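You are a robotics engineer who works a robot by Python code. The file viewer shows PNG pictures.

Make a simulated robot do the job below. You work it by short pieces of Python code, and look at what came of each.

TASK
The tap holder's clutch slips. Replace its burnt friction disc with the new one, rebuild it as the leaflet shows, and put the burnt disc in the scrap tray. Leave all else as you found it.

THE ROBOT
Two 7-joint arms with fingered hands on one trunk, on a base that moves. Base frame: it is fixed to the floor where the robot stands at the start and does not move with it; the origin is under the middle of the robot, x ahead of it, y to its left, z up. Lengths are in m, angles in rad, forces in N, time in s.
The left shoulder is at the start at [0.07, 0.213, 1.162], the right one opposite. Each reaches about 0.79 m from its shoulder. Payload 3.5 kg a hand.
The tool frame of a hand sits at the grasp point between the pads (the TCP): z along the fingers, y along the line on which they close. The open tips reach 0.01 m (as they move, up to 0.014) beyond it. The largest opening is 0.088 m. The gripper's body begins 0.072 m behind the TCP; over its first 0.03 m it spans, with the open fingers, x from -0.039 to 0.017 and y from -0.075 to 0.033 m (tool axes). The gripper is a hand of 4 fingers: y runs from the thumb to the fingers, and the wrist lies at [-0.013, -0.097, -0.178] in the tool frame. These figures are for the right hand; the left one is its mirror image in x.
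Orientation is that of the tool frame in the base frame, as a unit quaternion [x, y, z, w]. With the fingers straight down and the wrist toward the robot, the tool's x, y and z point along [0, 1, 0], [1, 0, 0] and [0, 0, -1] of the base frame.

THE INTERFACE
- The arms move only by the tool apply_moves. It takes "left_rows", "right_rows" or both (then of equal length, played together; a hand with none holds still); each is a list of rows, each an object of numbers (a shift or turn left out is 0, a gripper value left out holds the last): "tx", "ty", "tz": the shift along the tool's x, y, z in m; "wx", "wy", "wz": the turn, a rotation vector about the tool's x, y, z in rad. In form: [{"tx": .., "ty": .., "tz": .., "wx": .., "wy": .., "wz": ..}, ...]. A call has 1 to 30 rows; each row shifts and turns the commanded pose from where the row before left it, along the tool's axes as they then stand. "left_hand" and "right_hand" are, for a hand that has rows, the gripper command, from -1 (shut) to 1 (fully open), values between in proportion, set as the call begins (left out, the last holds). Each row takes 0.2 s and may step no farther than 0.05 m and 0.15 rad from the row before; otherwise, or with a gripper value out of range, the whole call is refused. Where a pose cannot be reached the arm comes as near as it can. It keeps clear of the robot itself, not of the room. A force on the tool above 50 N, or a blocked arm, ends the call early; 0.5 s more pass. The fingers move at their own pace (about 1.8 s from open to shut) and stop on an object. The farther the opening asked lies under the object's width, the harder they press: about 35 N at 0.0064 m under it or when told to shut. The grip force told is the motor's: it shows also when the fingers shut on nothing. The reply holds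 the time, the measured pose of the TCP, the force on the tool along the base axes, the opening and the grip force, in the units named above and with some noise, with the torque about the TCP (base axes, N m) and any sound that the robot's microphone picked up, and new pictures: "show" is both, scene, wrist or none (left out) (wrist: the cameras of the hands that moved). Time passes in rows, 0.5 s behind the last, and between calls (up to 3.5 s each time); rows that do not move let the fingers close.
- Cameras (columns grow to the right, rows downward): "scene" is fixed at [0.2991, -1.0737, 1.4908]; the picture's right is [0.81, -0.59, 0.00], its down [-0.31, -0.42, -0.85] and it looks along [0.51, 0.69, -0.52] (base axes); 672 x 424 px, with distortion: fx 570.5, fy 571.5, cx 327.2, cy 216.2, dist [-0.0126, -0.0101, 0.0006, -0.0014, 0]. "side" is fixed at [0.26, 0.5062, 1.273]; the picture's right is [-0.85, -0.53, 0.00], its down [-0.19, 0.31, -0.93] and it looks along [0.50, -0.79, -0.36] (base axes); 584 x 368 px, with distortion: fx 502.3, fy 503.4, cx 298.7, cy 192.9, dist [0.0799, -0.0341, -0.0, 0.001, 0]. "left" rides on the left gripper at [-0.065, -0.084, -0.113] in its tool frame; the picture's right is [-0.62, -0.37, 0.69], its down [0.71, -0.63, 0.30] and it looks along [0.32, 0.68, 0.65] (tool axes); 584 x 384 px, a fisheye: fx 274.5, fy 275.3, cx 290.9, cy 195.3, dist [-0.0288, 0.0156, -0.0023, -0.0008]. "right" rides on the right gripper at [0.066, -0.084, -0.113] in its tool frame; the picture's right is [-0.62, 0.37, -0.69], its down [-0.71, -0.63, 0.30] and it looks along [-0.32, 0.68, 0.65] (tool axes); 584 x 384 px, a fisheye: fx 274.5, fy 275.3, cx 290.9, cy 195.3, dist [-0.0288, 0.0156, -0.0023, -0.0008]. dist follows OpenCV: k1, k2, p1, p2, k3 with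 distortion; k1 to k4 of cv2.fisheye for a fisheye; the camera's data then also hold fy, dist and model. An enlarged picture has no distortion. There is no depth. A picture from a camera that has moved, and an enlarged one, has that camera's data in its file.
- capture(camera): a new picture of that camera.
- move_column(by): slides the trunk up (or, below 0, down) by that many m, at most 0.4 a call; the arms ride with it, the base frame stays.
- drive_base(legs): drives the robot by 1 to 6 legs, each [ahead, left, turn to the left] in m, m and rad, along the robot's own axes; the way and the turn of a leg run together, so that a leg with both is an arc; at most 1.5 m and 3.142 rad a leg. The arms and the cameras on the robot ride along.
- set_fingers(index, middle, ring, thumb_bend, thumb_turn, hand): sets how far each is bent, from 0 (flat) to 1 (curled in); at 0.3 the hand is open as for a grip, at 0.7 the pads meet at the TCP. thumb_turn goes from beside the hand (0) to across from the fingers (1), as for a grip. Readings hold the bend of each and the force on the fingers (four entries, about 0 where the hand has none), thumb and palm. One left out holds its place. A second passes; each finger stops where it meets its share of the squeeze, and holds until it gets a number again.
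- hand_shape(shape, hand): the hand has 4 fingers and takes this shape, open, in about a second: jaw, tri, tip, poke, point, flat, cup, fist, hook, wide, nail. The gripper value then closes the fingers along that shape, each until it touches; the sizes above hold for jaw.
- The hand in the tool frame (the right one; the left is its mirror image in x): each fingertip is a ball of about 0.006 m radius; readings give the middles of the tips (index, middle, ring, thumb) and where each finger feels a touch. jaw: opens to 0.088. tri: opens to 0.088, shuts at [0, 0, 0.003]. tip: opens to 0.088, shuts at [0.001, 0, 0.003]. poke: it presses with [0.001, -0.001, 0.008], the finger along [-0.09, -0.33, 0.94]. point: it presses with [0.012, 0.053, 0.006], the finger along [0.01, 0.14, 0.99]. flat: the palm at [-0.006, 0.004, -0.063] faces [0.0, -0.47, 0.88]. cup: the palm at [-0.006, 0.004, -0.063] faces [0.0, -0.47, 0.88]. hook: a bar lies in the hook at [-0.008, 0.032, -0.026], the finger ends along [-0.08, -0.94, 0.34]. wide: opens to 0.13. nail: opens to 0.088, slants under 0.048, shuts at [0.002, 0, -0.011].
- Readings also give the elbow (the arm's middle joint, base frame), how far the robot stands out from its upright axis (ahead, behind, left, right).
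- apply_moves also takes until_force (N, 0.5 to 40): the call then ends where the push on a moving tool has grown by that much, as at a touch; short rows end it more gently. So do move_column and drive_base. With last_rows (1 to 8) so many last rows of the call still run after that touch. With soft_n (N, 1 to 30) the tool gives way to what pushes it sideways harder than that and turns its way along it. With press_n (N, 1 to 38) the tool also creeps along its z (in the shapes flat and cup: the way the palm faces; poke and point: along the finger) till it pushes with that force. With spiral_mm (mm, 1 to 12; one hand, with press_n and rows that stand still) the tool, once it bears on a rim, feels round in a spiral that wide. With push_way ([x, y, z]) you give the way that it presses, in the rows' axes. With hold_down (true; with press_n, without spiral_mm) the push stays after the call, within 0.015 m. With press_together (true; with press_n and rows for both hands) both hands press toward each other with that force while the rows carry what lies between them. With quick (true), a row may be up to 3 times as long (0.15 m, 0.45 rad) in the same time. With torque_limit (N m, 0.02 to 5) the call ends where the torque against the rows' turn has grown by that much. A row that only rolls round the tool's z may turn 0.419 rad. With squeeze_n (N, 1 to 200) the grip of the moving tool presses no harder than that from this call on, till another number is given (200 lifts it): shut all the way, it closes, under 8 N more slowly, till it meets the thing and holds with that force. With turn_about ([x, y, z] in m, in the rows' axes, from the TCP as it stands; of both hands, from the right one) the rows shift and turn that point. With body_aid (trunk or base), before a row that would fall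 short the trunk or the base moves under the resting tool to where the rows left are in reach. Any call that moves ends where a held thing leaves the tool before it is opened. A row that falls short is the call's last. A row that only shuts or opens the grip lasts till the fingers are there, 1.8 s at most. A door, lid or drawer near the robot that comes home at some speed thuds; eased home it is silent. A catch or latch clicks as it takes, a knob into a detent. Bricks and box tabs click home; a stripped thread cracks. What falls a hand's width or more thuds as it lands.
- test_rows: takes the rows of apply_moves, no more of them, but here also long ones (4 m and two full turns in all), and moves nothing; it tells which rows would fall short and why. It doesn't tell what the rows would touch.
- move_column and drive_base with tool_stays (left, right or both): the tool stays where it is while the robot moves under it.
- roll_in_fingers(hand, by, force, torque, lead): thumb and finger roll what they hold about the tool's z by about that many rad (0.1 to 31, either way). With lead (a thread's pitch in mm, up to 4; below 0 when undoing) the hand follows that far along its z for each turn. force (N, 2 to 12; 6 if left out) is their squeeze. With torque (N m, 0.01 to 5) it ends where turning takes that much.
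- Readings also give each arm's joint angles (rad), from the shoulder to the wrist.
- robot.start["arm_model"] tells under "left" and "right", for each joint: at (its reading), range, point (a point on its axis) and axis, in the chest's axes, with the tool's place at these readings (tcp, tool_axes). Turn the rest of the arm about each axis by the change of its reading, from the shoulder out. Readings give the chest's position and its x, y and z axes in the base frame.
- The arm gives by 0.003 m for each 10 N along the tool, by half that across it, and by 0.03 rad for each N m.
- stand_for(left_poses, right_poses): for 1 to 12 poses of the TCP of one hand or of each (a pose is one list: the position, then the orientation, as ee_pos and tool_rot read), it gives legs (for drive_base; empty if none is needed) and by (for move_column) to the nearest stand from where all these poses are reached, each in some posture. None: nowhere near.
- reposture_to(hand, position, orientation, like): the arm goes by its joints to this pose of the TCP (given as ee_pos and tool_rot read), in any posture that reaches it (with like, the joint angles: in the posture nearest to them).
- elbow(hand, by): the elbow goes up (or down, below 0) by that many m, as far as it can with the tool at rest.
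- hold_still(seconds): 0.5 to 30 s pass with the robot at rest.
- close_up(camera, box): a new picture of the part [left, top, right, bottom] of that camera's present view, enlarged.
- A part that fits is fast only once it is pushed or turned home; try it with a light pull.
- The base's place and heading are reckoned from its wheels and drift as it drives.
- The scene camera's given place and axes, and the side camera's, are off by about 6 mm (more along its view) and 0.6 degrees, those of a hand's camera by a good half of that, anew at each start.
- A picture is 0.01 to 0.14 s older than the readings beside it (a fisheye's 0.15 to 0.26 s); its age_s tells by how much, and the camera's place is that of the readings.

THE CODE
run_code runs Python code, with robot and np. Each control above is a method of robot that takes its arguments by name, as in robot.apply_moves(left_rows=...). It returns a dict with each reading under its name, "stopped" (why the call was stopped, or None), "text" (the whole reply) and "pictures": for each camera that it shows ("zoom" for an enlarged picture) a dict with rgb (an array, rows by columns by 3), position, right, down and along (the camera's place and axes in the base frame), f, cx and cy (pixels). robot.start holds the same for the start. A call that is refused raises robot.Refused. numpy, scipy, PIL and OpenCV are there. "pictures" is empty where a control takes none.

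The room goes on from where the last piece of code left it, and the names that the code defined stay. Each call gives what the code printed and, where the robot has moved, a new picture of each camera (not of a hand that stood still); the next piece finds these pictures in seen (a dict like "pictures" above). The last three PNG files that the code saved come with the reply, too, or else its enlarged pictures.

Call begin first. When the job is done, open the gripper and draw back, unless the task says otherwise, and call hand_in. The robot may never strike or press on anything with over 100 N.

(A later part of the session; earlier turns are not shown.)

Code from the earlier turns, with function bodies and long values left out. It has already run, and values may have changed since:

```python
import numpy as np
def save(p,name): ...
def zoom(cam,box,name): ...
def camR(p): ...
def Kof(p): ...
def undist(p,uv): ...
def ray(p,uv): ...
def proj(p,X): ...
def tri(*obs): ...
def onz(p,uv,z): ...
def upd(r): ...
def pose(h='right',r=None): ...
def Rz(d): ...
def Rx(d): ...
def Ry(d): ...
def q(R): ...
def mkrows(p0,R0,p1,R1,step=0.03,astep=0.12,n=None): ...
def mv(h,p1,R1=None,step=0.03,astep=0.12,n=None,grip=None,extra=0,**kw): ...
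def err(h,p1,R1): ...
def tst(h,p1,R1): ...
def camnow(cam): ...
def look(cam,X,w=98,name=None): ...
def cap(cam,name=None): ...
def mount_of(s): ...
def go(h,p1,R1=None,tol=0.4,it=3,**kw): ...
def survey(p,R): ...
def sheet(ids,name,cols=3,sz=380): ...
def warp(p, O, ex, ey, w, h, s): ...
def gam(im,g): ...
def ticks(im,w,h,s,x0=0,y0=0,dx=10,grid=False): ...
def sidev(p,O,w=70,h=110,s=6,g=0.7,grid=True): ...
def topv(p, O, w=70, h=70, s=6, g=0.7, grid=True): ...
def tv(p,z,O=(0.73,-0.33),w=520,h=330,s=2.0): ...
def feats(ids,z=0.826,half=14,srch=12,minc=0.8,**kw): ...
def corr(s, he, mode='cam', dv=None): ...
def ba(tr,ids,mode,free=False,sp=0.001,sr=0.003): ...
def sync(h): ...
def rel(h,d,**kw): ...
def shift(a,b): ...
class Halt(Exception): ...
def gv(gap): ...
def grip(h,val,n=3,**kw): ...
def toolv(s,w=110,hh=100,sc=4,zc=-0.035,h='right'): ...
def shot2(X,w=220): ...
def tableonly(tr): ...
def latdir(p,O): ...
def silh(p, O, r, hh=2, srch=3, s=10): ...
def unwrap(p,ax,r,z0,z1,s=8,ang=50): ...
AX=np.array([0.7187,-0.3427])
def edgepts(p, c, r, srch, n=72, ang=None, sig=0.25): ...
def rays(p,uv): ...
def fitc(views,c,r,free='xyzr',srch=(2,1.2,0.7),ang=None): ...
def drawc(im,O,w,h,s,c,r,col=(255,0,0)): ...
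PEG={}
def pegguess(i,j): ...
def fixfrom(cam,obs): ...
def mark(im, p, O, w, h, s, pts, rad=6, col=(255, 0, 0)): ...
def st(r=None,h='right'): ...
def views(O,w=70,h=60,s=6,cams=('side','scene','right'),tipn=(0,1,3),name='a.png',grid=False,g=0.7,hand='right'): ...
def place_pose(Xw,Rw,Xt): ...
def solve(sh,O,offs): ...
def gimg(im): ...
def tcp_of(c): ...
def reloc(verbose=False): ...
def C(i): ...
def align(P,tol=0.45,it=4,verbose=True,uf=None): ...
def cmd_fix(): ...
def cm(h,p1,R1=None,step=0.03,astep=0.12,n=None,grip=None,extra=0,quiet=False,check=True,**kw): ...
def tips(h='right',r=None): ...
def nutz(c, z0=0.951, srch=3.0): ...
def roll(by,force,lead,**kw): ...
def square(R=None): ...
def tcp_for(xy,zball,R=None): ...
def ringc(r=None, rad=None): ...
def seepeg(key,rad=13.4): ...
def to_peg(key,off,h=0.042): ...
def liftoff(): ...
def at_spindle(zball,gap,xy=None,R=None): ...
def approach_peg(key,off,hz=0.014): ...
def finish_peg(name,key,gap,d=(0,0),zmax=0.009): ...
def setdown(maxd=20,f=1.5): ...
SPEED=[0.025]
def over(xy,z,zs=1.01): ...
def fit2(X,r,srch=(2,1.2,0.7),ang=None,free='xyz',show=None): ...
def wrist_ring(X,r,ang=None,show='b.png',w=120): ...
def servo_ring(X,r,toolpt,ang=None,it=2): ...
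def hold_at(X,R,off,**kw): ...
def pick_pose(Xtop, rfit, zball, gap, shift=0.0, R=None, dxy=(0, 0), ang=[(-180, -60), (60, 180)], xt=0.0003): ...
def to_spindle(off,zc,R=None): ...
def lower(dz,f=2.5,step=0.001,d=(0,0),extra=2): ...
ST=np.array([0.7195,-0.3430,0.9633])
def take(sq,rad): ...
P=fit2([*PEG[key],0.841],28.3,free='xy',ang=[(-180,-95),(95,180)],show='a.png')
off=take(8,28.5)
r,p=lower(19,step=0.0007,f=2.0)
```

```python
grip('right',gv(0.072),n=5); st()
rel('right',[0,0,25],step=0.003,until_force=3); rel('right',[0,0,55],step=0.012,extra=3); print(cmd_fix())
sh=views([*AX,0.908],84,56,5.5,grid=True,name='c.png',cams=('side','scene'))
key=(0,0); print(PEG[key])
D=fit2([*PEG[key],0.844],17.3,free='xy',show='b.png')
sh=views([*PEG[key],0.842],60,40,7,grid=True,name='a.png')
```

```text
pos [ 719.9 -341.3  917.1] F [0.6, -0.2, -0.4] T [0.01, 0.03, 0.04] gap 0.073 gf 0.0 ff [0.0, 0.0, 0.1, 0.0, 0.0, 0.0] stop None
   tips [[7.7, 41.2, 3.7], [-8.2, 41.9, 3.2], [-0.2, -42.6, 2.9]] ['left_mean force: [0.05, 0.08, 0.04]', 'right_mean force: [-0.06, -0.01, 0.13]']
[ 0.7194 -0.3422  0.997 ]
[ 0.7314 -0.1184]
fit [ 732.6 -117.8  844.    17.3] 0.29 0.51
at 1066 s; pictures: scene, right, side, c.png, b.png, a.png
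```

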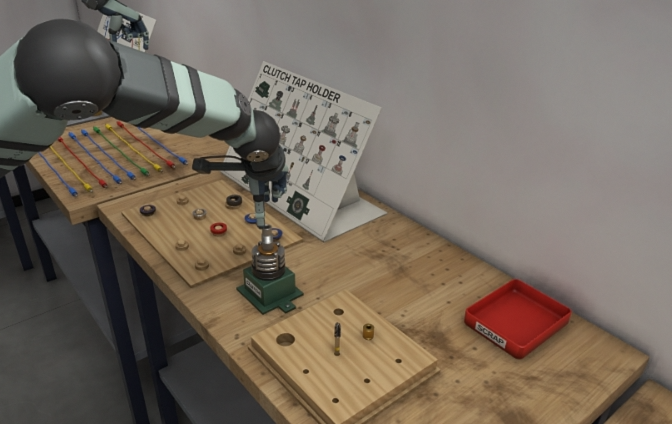

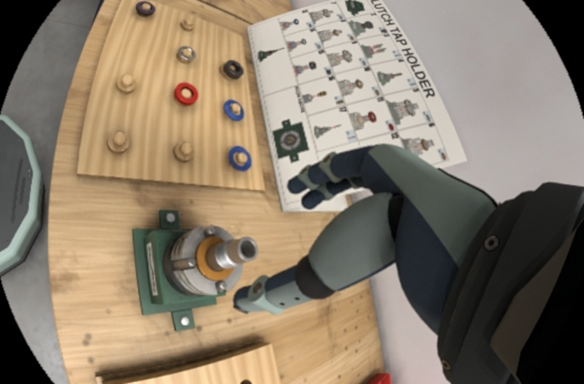

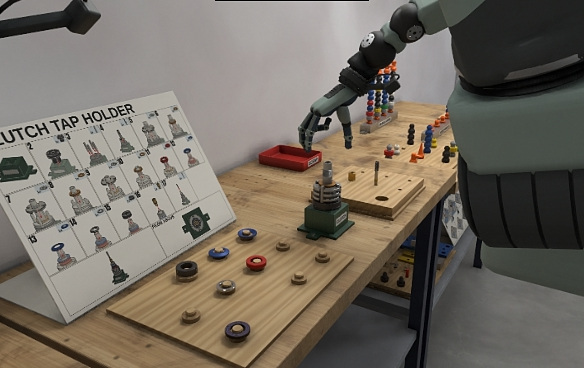

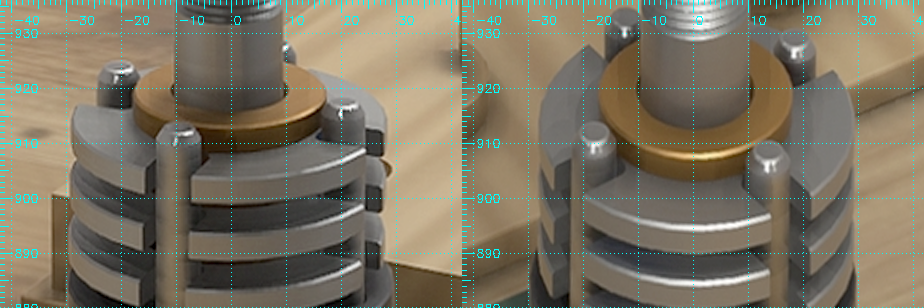

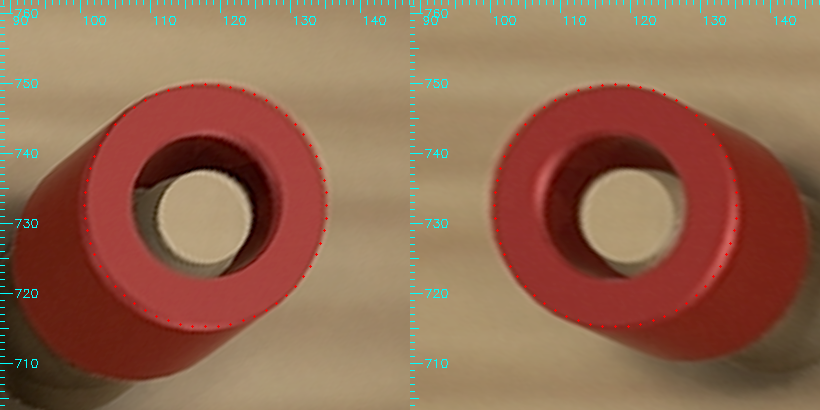

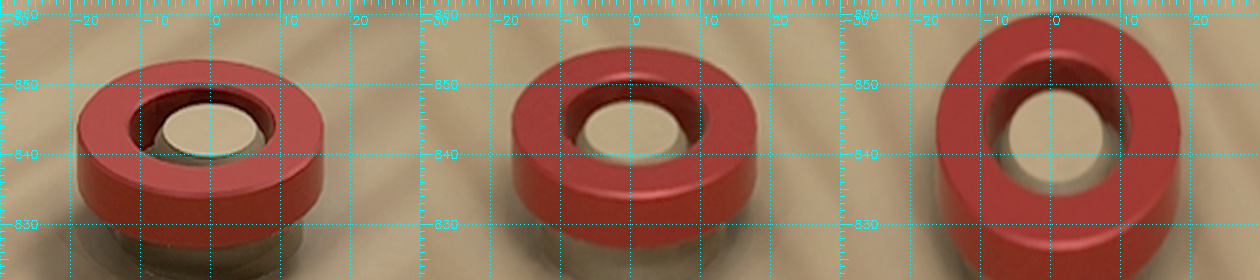

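```python
SPEED[0]=0.025
sh=pick_pose(D,10.6,0.8402,0.046,shift=0.0005)
```

```text
ring [ 731.6 -116.2  844. ] fr 0.76 d [ -0.4   2.2 -13.6]
ring [ 731.8 -117.1  844. ] fr 0.83 d [ -0.1  -0.  -13.7]
z 843.4 want 843.3 part in tool [ 0.  -7.4 -0.7] 0.81
pos [ 733.2 -113.3  844.5] F [-1.0, 0.0, 0.5] T [-0.01, 0.0, -0.02] gap 0.0454 gf 0.2 ff [0.0, 0.1, 0.0, 0.1, 0.0, 0.0] stop None
   tips [[8.2, 28.2, 2.6], [-7.3, 28.9, 2.7], [0.5, -29.9, 3.4]] ['left_mean force: [-0.03, -0.33, 0.03]', 'right_mean force: [0.51, 0.09, -0.41]']
at 1079 s; pictures: scene, right, side, b.png, a.png
```

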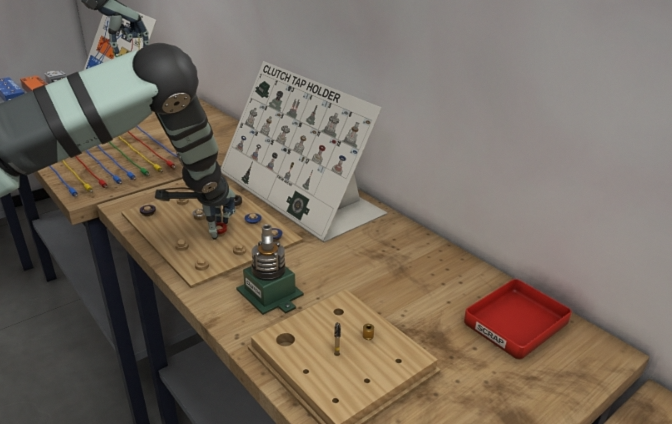

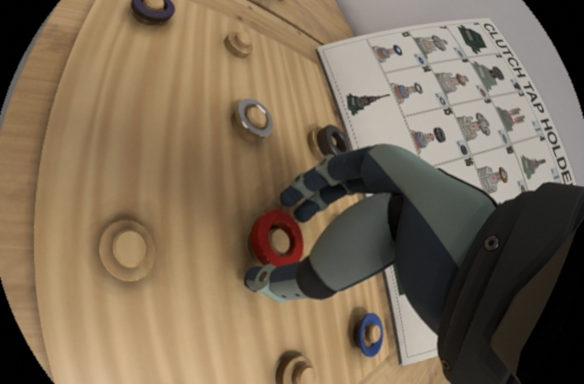

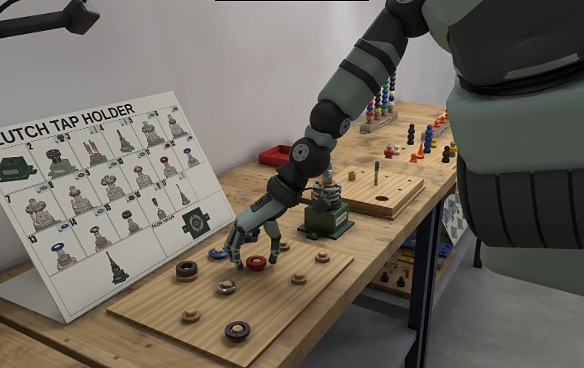

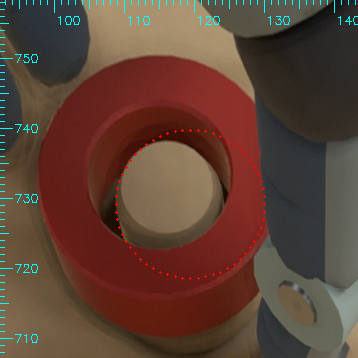

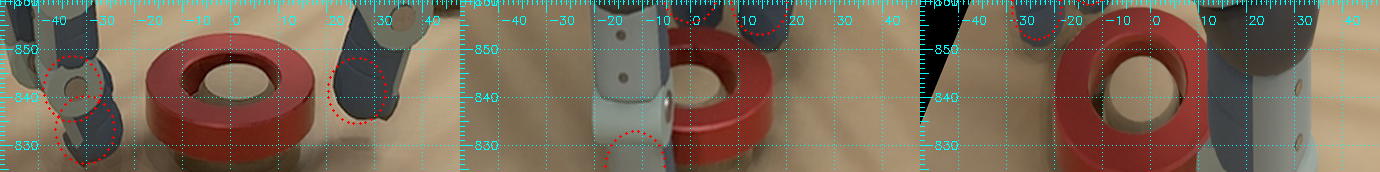

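```python
off=take(6,17.5); print(off)
sh=views([*D[:2],0.856],96,36,4.8,grid=True,name='b.png')
SPEED[0]=0.02
to_spindle(off,0.973)
sh=views([*ST[:2],0.970],70,44,6.5,grid=True)
```

```text
pos [ 733.2 -113.4  844.5] F [-0.4, 0.2, 0.2] T [0.03, 0.04, 0.0] gap 0.0292 gf 5.6 ff [2.9, 2.3, 0.1, 0.0, 5.4, 0.0] stop None
   tips [[8.0, 19.8, 2.9], [-6.7, 20.7, 3.0], [0.8, -22.1, 2.7]] ['left_mean force: [0.11, -0.01, 0.12]', 'right_mean force: [-0.02, 0.05, 0.01]', 'right_touch: [[0.0068, 0.0162, 0.0026], [-0.0053, 0.0164, 0.003], -, [-0.0001, -0.0179, 0.0034]]']
pos [ 733.6 -113.5  859. ] F [-0.6, 0.1, 0.0] T [0.02, -0.04, -0.02] gap 0.0292 gf 6.2 ff [2.9, 2.3, 0.0, 0.1, 5.3, 0.0] stop None
   tips [[8.0, 19.8, 2.9], [-6.7, 20.7, 3.0], [0.8, -22.1, 2.7]] ['right_touch: [[0.0061, 0.0158, 0.0036], [-0.0054, 0.0164, 0.0036], -, [-0.0003, -0.0184, 0.0026]]']
touch [[7.4, 16.1, 2.5], [-5.1, 16.3, 3.5], [0.1, -17.7, 3.3]] centre 0.6 -0.2 res [0.  0.  0.1]
[ 0.0006 -0.0002  0.0031]
aligned [ 720.1 -343.7  976.2] err [-0.   0.3 -0.1] n 73 it 0
at 1095 s; pictures: scene, right, side, b.png, a.png
```

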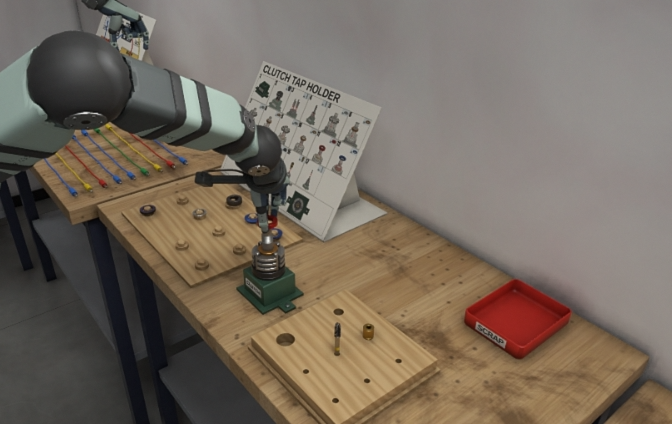

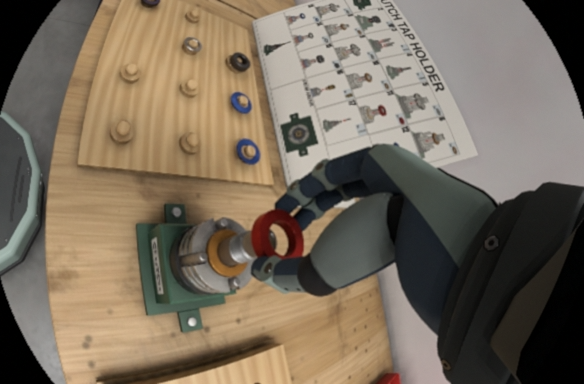

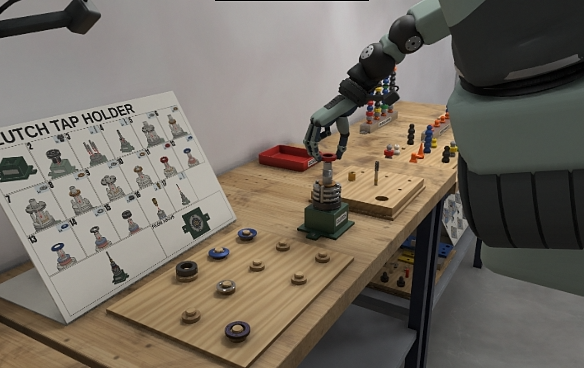

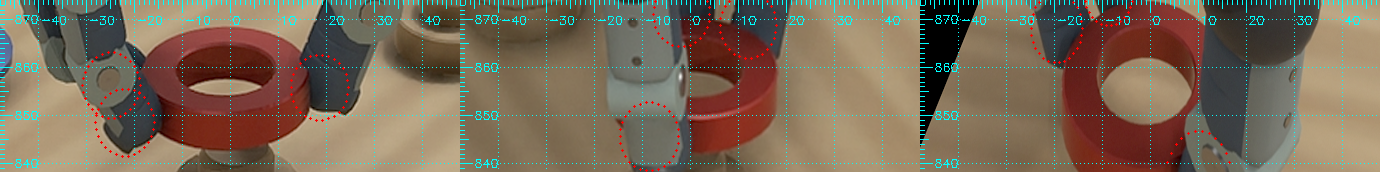

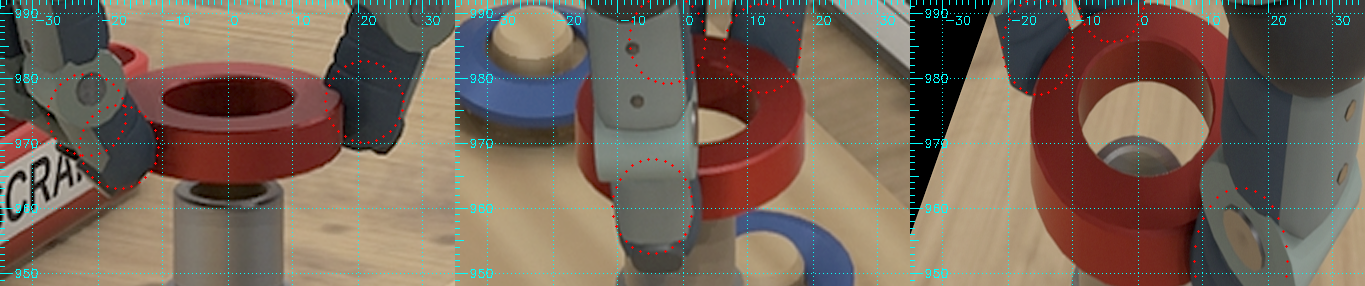

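```python
d=solve(sh,[*ST[:2],0.970],[0,1.0,1.1])
rel('right',[-d[0],-d[1],0],n=1,extra=2)
r,p=lower(16)
if not r['stopped']:
    r,p=lower(14,d=(-0.3,0.1))
if not r['stopped']:
    r,p=lower(22,d=(-0.4,0.1),f=2.0)
sh=views([*AX,p[2]-0.004],70,44,6.5,grid=True)
```

```text
offset [ 0.56 -1.01] res [-0.01 -0.01  0.01]
lower 16 -> [ 719.7 -342.6  961.6] F [0.46, 0.25, 0.11] stop None touch [[0.0068, 0.0161, 0.0026], [-0.0048, 0.0156, 0.0031], None, [0.0009, -0.0175, 0.003]]
lower 14 -> [ 720.  -342.3  947.7] F [0.06, 0.26, -0.39] stop None touch [[0.0075, 0.0157, 0.003], [-0.0046, 0.0157, 0.0037], None, [0.0016, -0.018, 0.0032]]
lower 22 -> [ 719.9 -342.4  926.4] F [-0.01, -0.04, 0.92] stop None touch [[0.0071, 0.0163, 0.0023], [-0.0048, 0.0157, 0.0027], None, [-0.0005, -0.0181, 0.0022]]
at 1109 s; pictures: scene, right, side, a.png
```

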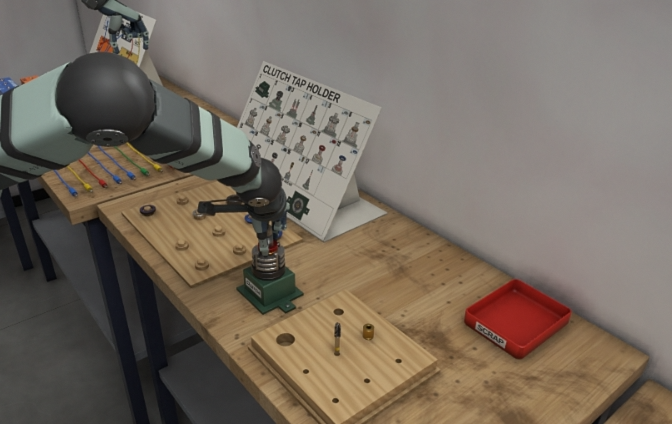

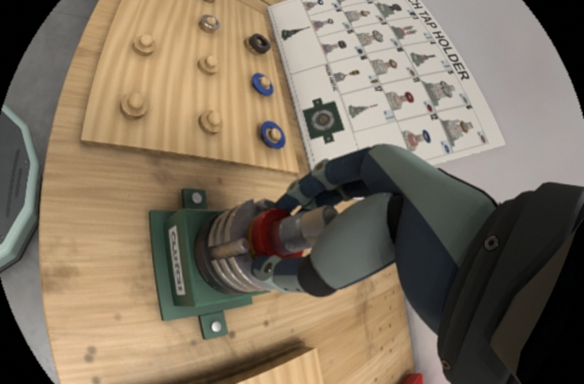

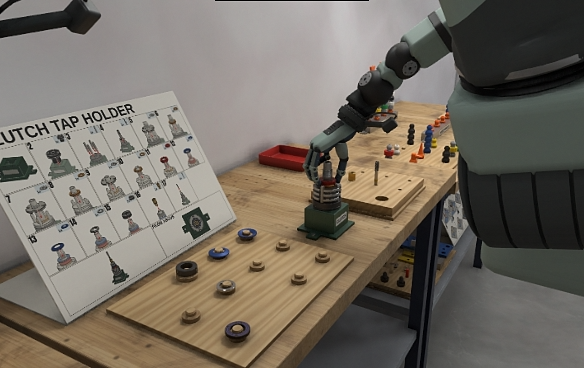

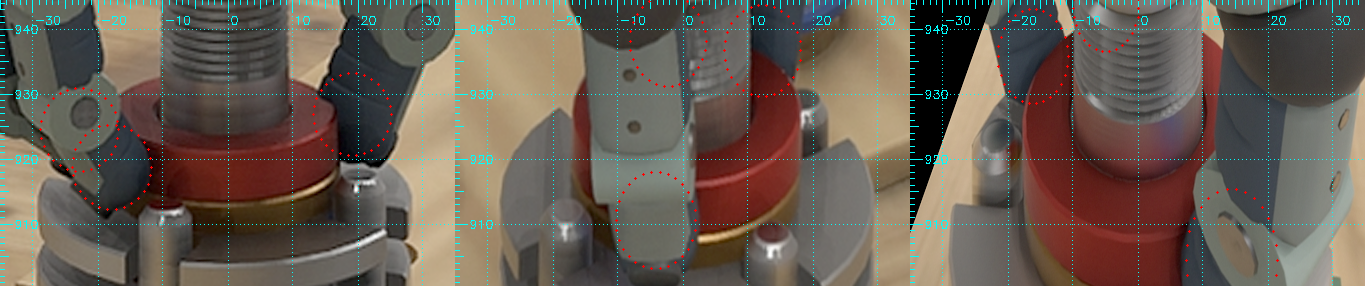

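```python
grip('right',gv(0.046),n=5); st()
rel('right',[0,0,20],step=0.003,until_force=3); rel('right',[0,0,50],step=0.008,extra=3); print(cmd_fix())
sh=views([*AX,0.920],84,56,5.5,grid=True,name='c.png',cams=('side','scene'))
key=(1,-1); print(PEG[key])
D=fit2([*PEG[key],0.841],18.5,free='xy',show='b.png')
sh=views([*PEG[key],0.840],60,40,7,grid=True,name='a.png')
```

```text
pos [ 719.8 -341.3  926. ] F [-0.1, 0.1, -0.6] T [0.0, 0.03, 0.02] gap 0.0452 gf 0.0 ff [0.1, 0.0, 0.0, 0.0, 0.0, 0.1] stop None
   tips [[7.4, 28.5, 2.6], [-6.9, 28.9, 2.7], [-0.2, -30.1, 1.8]] ['left_mean force: [0.02, -0.08, -0.18]', 'right_mean force: [0.25, 0.05, 0.28]']
[ 0.719  -0.3421  0.995 ]
[ 0.8181 -0.2004]
fit [ 816.2 -200.2  841.    18.5] 0.27 0.56
at 1115 s; pictures: scene, right, side, c.png, b.png, a.png
```

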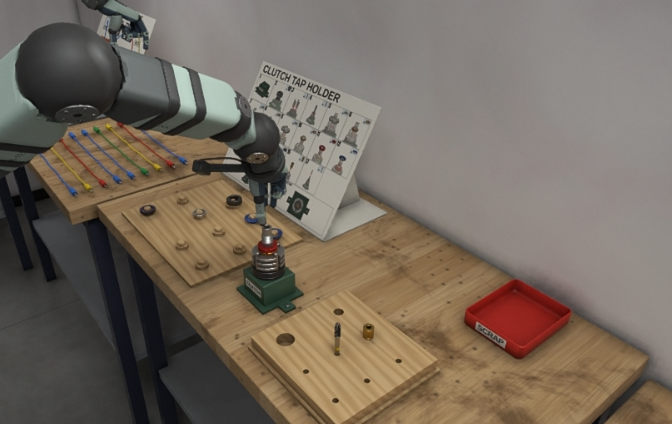

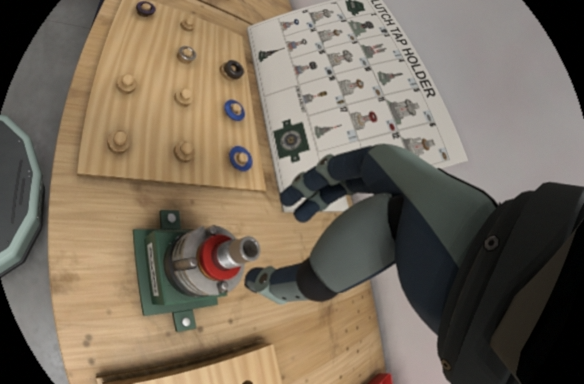

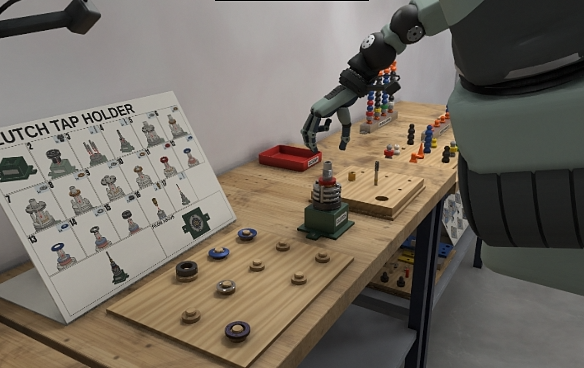

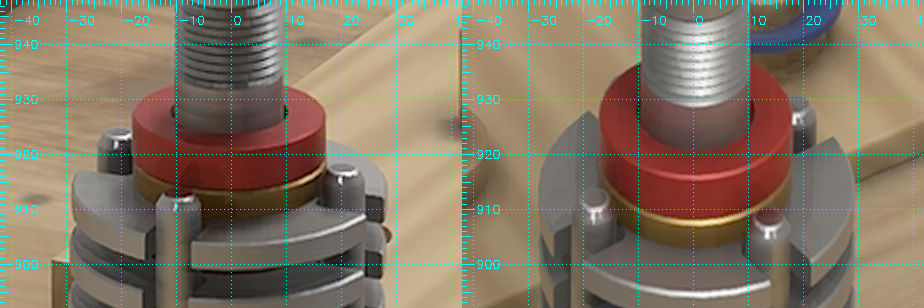

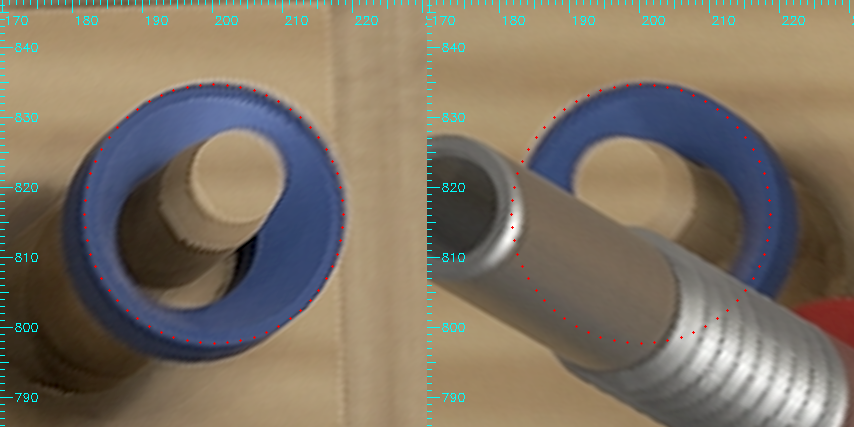

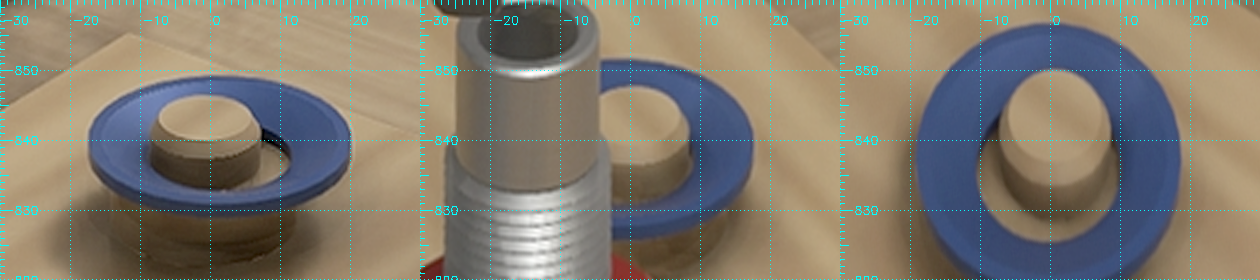

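```python
d=solve(sh,[*PEG[key],0.840],[1.3,-1.05,-0.2]); D=np.array([*(PEG[key]+d/1000),0.8393]); print(D)
SPEED[0]=0.025
sh=pick_pose(D,18.6,0.8390,0.048,shift=0.0005,ang=[(-30,170)])
```

```text
offset [-1.32 -0.55] res [ 0.07  0.2  -0.19]
[ 0.8167 -0.201   0.8393]
ring [ 818.1 -199.1  839.3] fr 0.83 d [ -0.6   2.1 -17.3]
ring [ 816.6 -200.7  839.3] fr 0.9 d [  1.1  -1.1 -16.7]
z 842.7 want 842.1 part in tool [ 1.3 -1.6  3.3] 0.78
pos [ 817.9 -199.1  843.3] F [-0.3, 0.6, 0.0] T [0.0, -0.01, -0.03] gap 0.0465 gf 0.1 ff [0.1, 0.0, 0.1, 0.1, 0.0, 0.0] stop None
   tips [[7.4, 28.5, 2.6], [-6.9, 28.9, 2.7], [-0.2, -30.1, 1.8]] ['left_mean force: [-0.2, 0.04, 0.04]', 'right_mean force: [0.05, -0.14, -0.21]']
at 1127 s; pictures: scene, right, side, b.png, a.png
```

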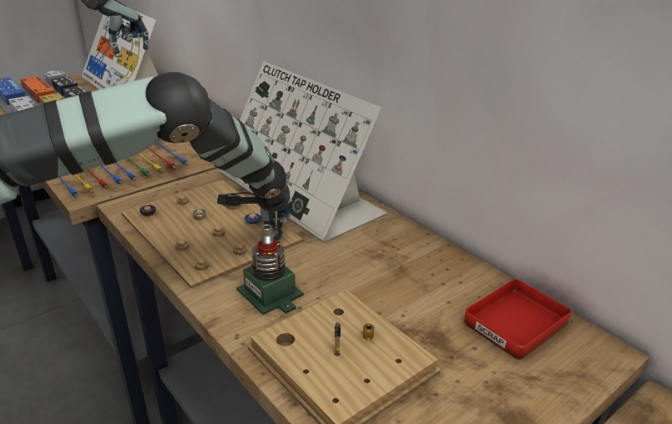

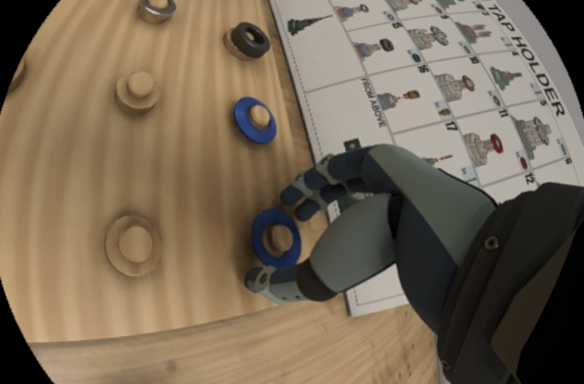

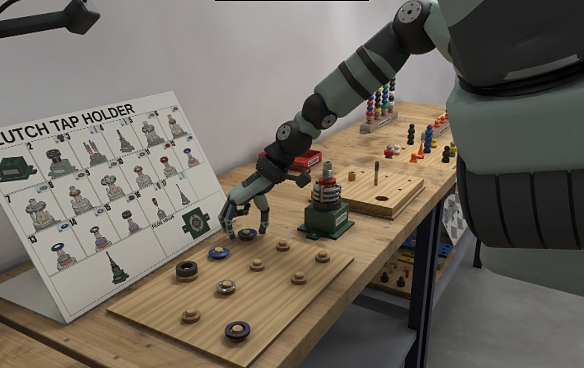

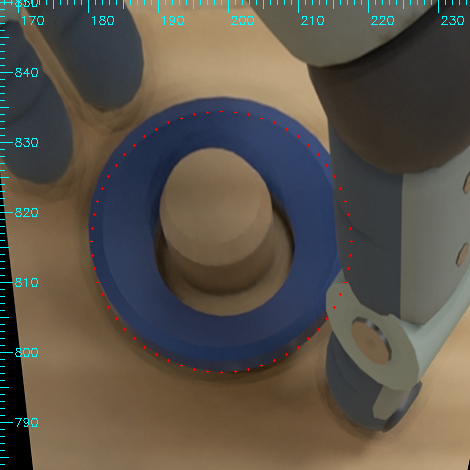

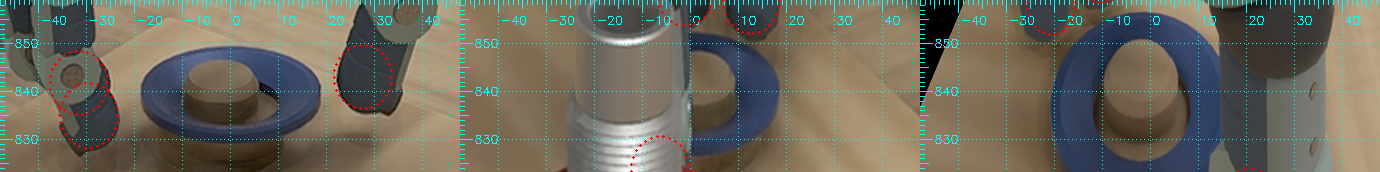

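```python
rel('right',[0,0,-1.0],n=1,extra=3); st()
off=take(5,18.65); print(off)
sh=views([*D[:2],0.854],80,36,5.5,grid=True,name='b.png')
```

```text
pos [ 818.  -199.   842.9] F [0.0, -0.8, 0.6] T [0.0, -0.03, -0.01] gap 0.0465 gf 0.0 ff [0.1, 0.0, 0.0, 0.0, 0.0, 0.0] stop None
   tips [[7.4, 28.5, 2.6], [-6.9, 28.9, 2.7], [-0.2, -30.1, 1.8]] ['left_mean force: [-0.22, -0.04, -0.12]', 'right_mean force: [0.23, 0.08, -0.18]']
pos [ 818.  -199.   842.9] F [-0.1, 0.0, 0.4] T [0.03, -0.01, 0.01] gap 0.0314 gf 5.9 ff [2.7, 1.7, 0.0, 0.0, 4.2, 0.0] stop None
   tips [[6.7, 20.5, 3.5], [-6.7, 20.3, 3.4], [0.0, -23.1, 1.5]] ['left_mean force: [-0.09, 0.04, -0.2]', 'right_mean force: [-0.02, -0.1, 0.01]', 'right_touch: [[0.0074, 0.0171, 0.0031], [-0.0051, 0.0157, 0.0031], -, [0.0014, -0.019, 0.0018]]']
pos [ 817.6 -198.9  856.9] F [-1.1, -0.4, -0.9] T [0.02, 0.01, 0.02] gap 0.0315 gf 5.3 ff [2.7, 1.5, 0.0, 0.0, 4.3, 0.0] stop None
   tips [[6.7, 20.5, 3.5], [-6.7, 20.3, 3.4], [0.0, -23.1, 1.5]] ['right_touch: [[0.006, 0.0172, 0.0033], [-0.0051, 0.016, 0.0031], -, [0.0008, -0.019, 0.0021]]']
touch [[5.9, 17.2, 3.2], [-4.8, 16.5, 2.7], [1.3, -19.1, 2.1]] centre 0.9 -0.8 res [-0.2 -0.1 -0.3]
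[ 0.0009 -0.0008  0.0027]
at 1134 s; pictures: scene, right, side, b.png
```

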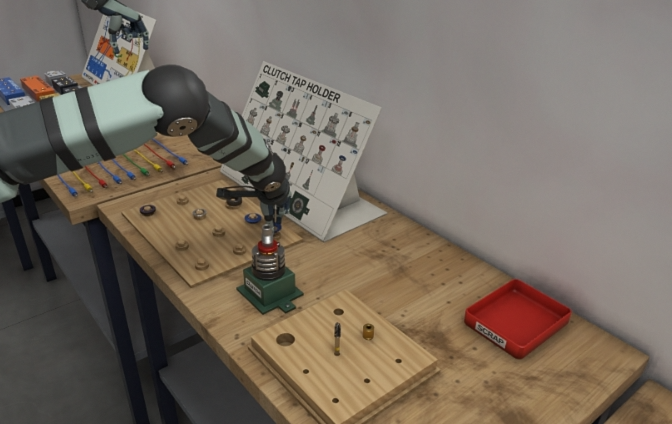

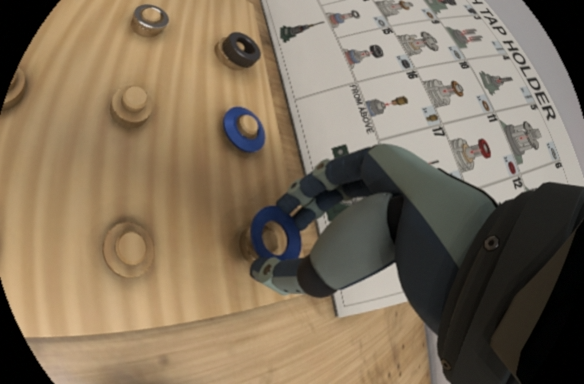

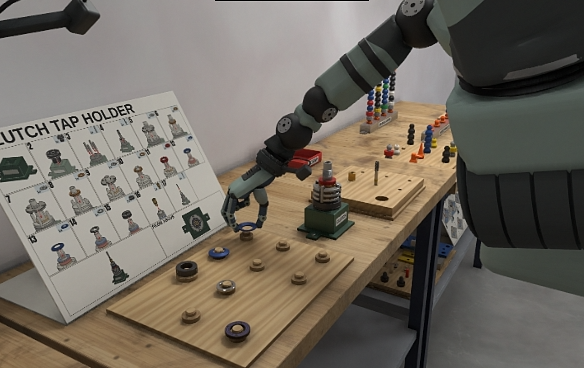

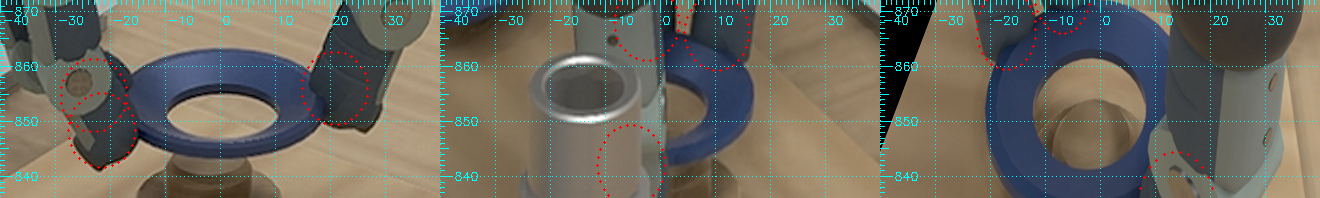

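```python
SPEED[0]=0.016
to_spindle(off,0.972)
sh=views([*ST[:2],0.970],70,44,6.5,grid=True); st()
```

```text
aligned [ 720.6 -343.7  975.3] err [ 0.   0.6 -0.6] n 69 it 3
pos [ 720.1 -342.6  974.7] F [-0.3, -1.1, -0.9] T [0.01, 0.01, -0.01] gap 0.0319 gf 4.9 ff [2.7, 1.5, 0.0, 0.1, 4.2, 0.1] stop None
   tips [[9.1, 21.1, 2.8], [-6.7, 20.3, 3.4], [-0.6, -22.9, 2.3]] ['left_mean force: [0.17, 0.19, -0.3]', 'right_mean force: [-0.01, 0.2, -0.28]', 'right_touch: [[0.0074, 0.0165, 0.003], [-0.0052, 0.0158, 0.0031], -, [0.0015, -0.019, 0.0017]]']
at 1148 s; pictures: scene, right, side, a.png
```

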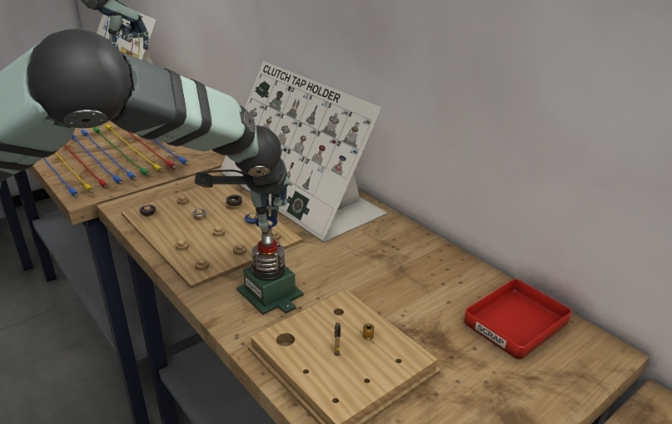

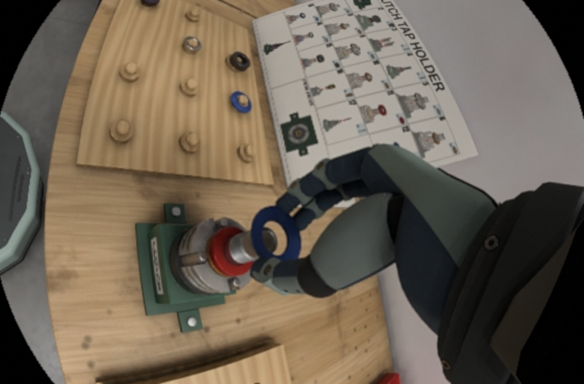

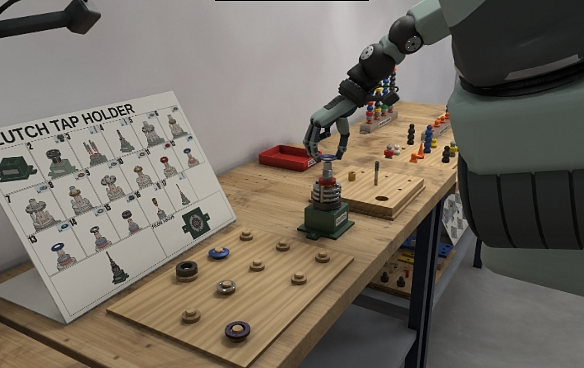

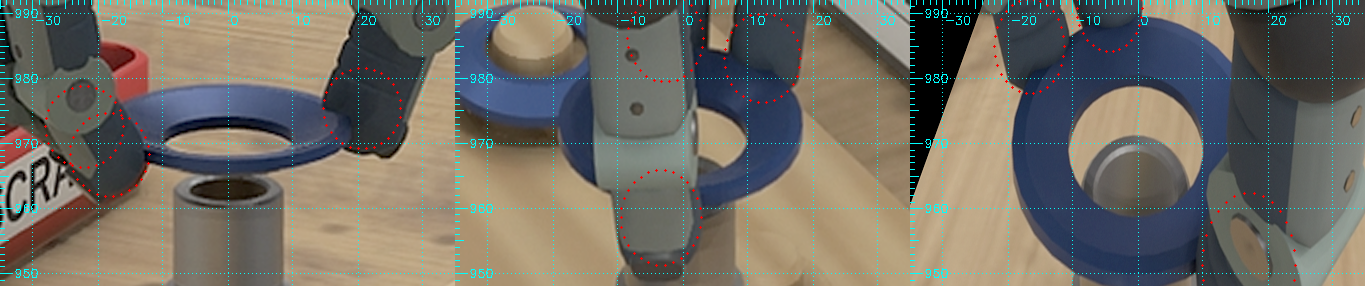

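```python
r,p=lower(16,f=2,d=(-0.2,0.0))
if not r['stopped']:
    r,p=lower(12,d=(-0.3,0.1),f=2)
if not r['stopped']:
    r,p=lower((p[2]-0.9352)*1000,d=(-0.3,0.1),f=2.0,step=0.0008)
sh=views([*AX,p[2]-0.004],70,44,6.5,grid=True)
```

```text
lower 16 -> [ 721.2 -343.6  960.5] F [0.06, -0.42, -0.13] stop None touch [[0.0076, 0.017, 0.0027], [-0.005, 0.0158, 0.0029], None, [0.001, -0.0183, 0.002]]
lower 12 -> [ 721.4 -343.   948.6] F [0.51, -0.39, -0.18] stop None touch [[0.0068, 0.0168, 0.0024], [-0.0053, 0.0171, 0.0027], None, [0.0009, -0.0192, 0.002]]
lower 13.402866310701423 -> [ 721.6 -343.3  935.4] F [-0.73, -0.29, -0.26] stop None touch [[0.0072, 0.0168, 0.0033], [-0.005, 0.0161, 0.0027], None, [0.001, -0.0189, 0.0014]]
at 1159 s; pictures: scene, right, side, a.png
```

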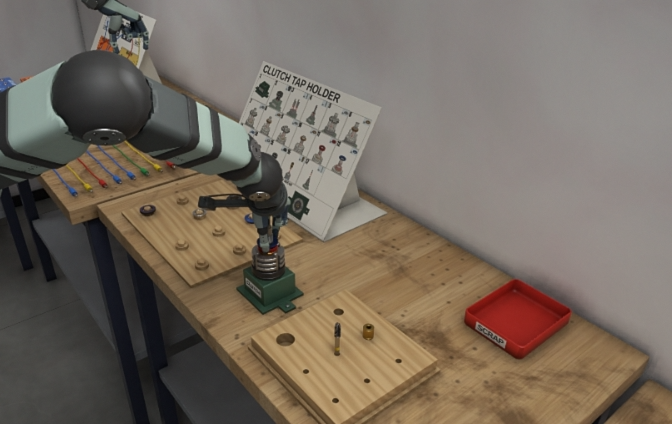

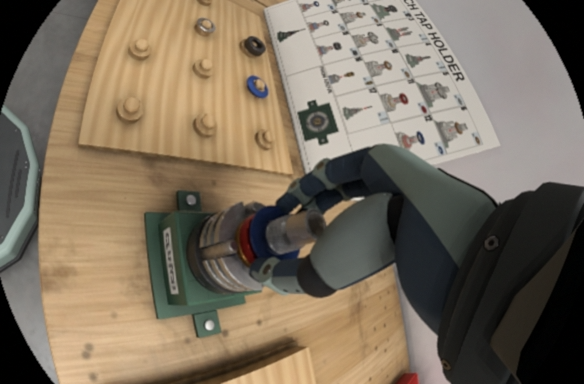

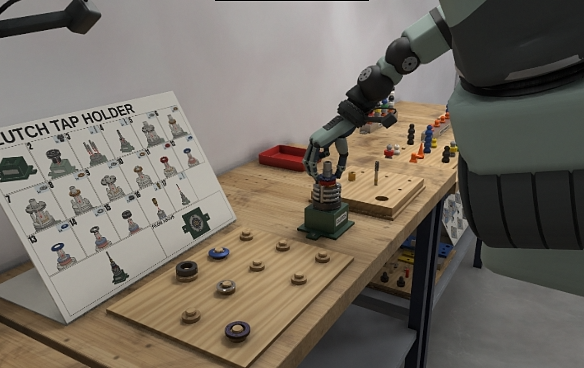

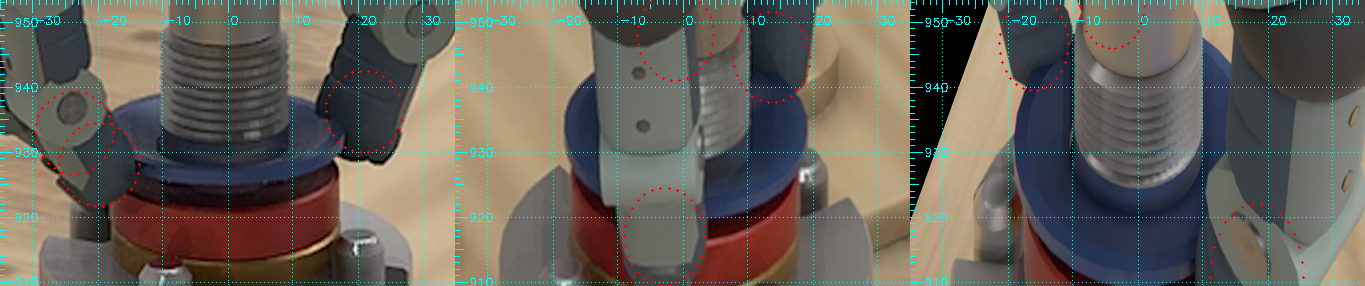

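```python
r,p=lower(1.8,d=(-0.6,0.2),f=1.5,step=0.0005)
grip('right',gv(0.048),n=5); st()
rel('right',[0,0,15],step=0.003,until_force=3); rel('right',[0,0,48],step=0.008,extra=3); print(cmd_fix())
sh=views([*AX,0.928],60,40,8,grid=True,name='c.png',cams=('side','scene'))
key=(1,0); print(PEG[key])
sh=views([*PEG[key],0.838],60,40,7,grid=True,name='a.png')
```

```text
lower 1.8 -> [ 720.8 -343.   933.7] F [-0.39, -0.72, 0.05] stop None touch [[0.007, 0.0162, 0.0041], [-0.0047, 0.016, 0.0033], None, [0.0, -0.0192, 0.0018]]
pos [ 720.  -340.6  934.2] F [0.1, -1.2, 0.1] T [0.01, 0.0, -0.04] gap 0.0477 gf 0.0 ff [0.0, 0.1, 0.0, 0.1, 0.0, 0.1] stop None
   tips [[8.7, 30.3, 3.7], [-6.9, 30.3, 2.9], [0.4, -31.3, 2.5]] ['left_mean force: [-0.1, 0.09, 0.04]', 'right_mean force: [-0.07, -0.29, 0.03]']
[ 0.72   -0.3424  0.9963]
[ 0.8154 -0.1164]
at 1167 s; pictures: scene, right, side, c.png, a.png
```

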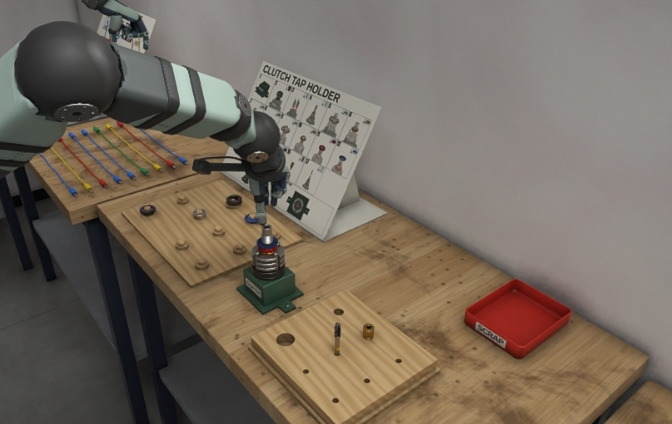

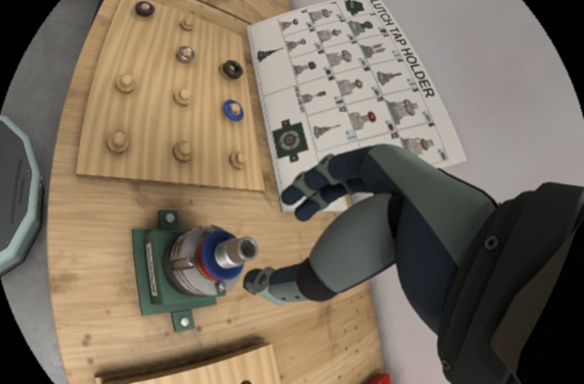

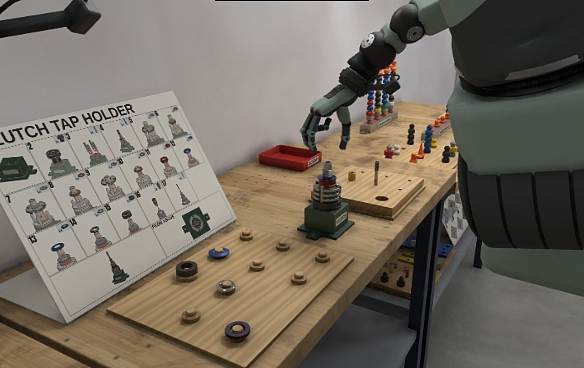

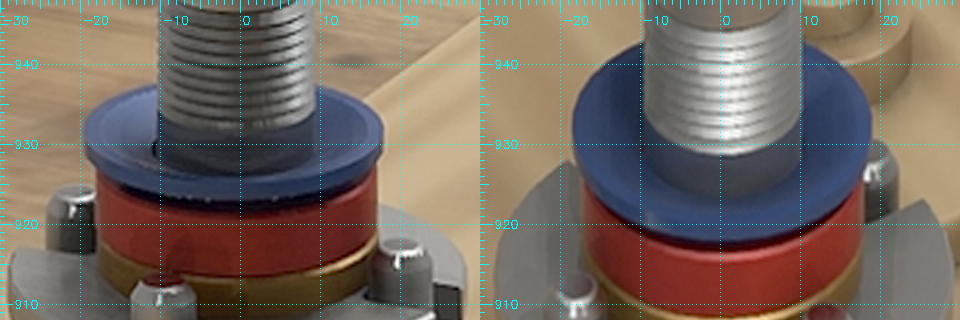

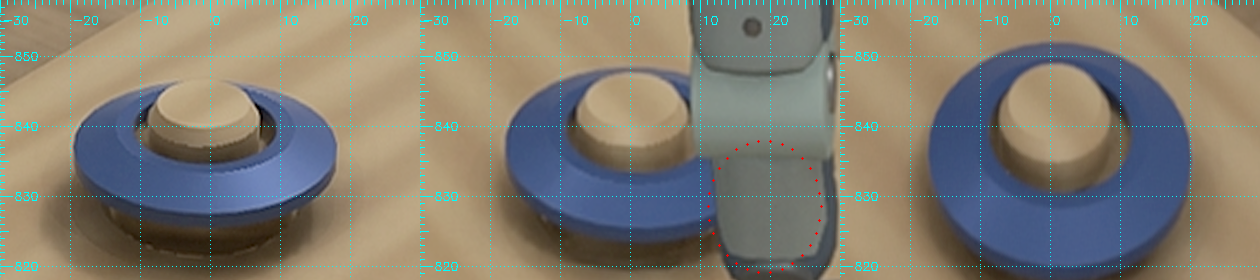

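```python
d=solve(sh,[*PEG[key],0.838],[-0.7,0.8,1.3]); D=np.array([*(PEG[key]+d/1000),0.8362]); print(D)
SPEED[0]=0.025
sh=pick_pose(D,18.6,0.8364,0.048,shift=0.0005,ang=[(-30,170)])
```

```text
offset [ 1.1  -0.26] res [ 0.06  0.3  -0.28]
[ 0.8165 -0.1166  0.8362]
ring [ 815.8 -115.2  836.2] fr 0.95 d [ -0.    2.7 -18.3]
ring [ 818.1 -114.7  836.2] fr 0.92 d [  0.   -0.2 -19. ]
z 838.8 want 839.5 part in tool [ 0.5 -0.7  2.5] 0.88
pos [ 816.5 -113.8  840. ] F [1.1, -0.5, -0.4] T [0.0, 0.01, -0.01] gap 0.0477 gf 0.1 ff [0.0, 0.0, 0.1, 0.1, 0.0, 0.0] stop None
   tips [[8.7, 30.3, 3.7], [-6.9, 30.3, 2.9], [0.4, -31.3, 2.5]] ['left_mean force: [-0.02, 0.39, -0.03]', 'right_mean force: [0.17, -0.03, -0.44]']
at 1178 s; pictures: scene, right, side, b.png, a.png
```

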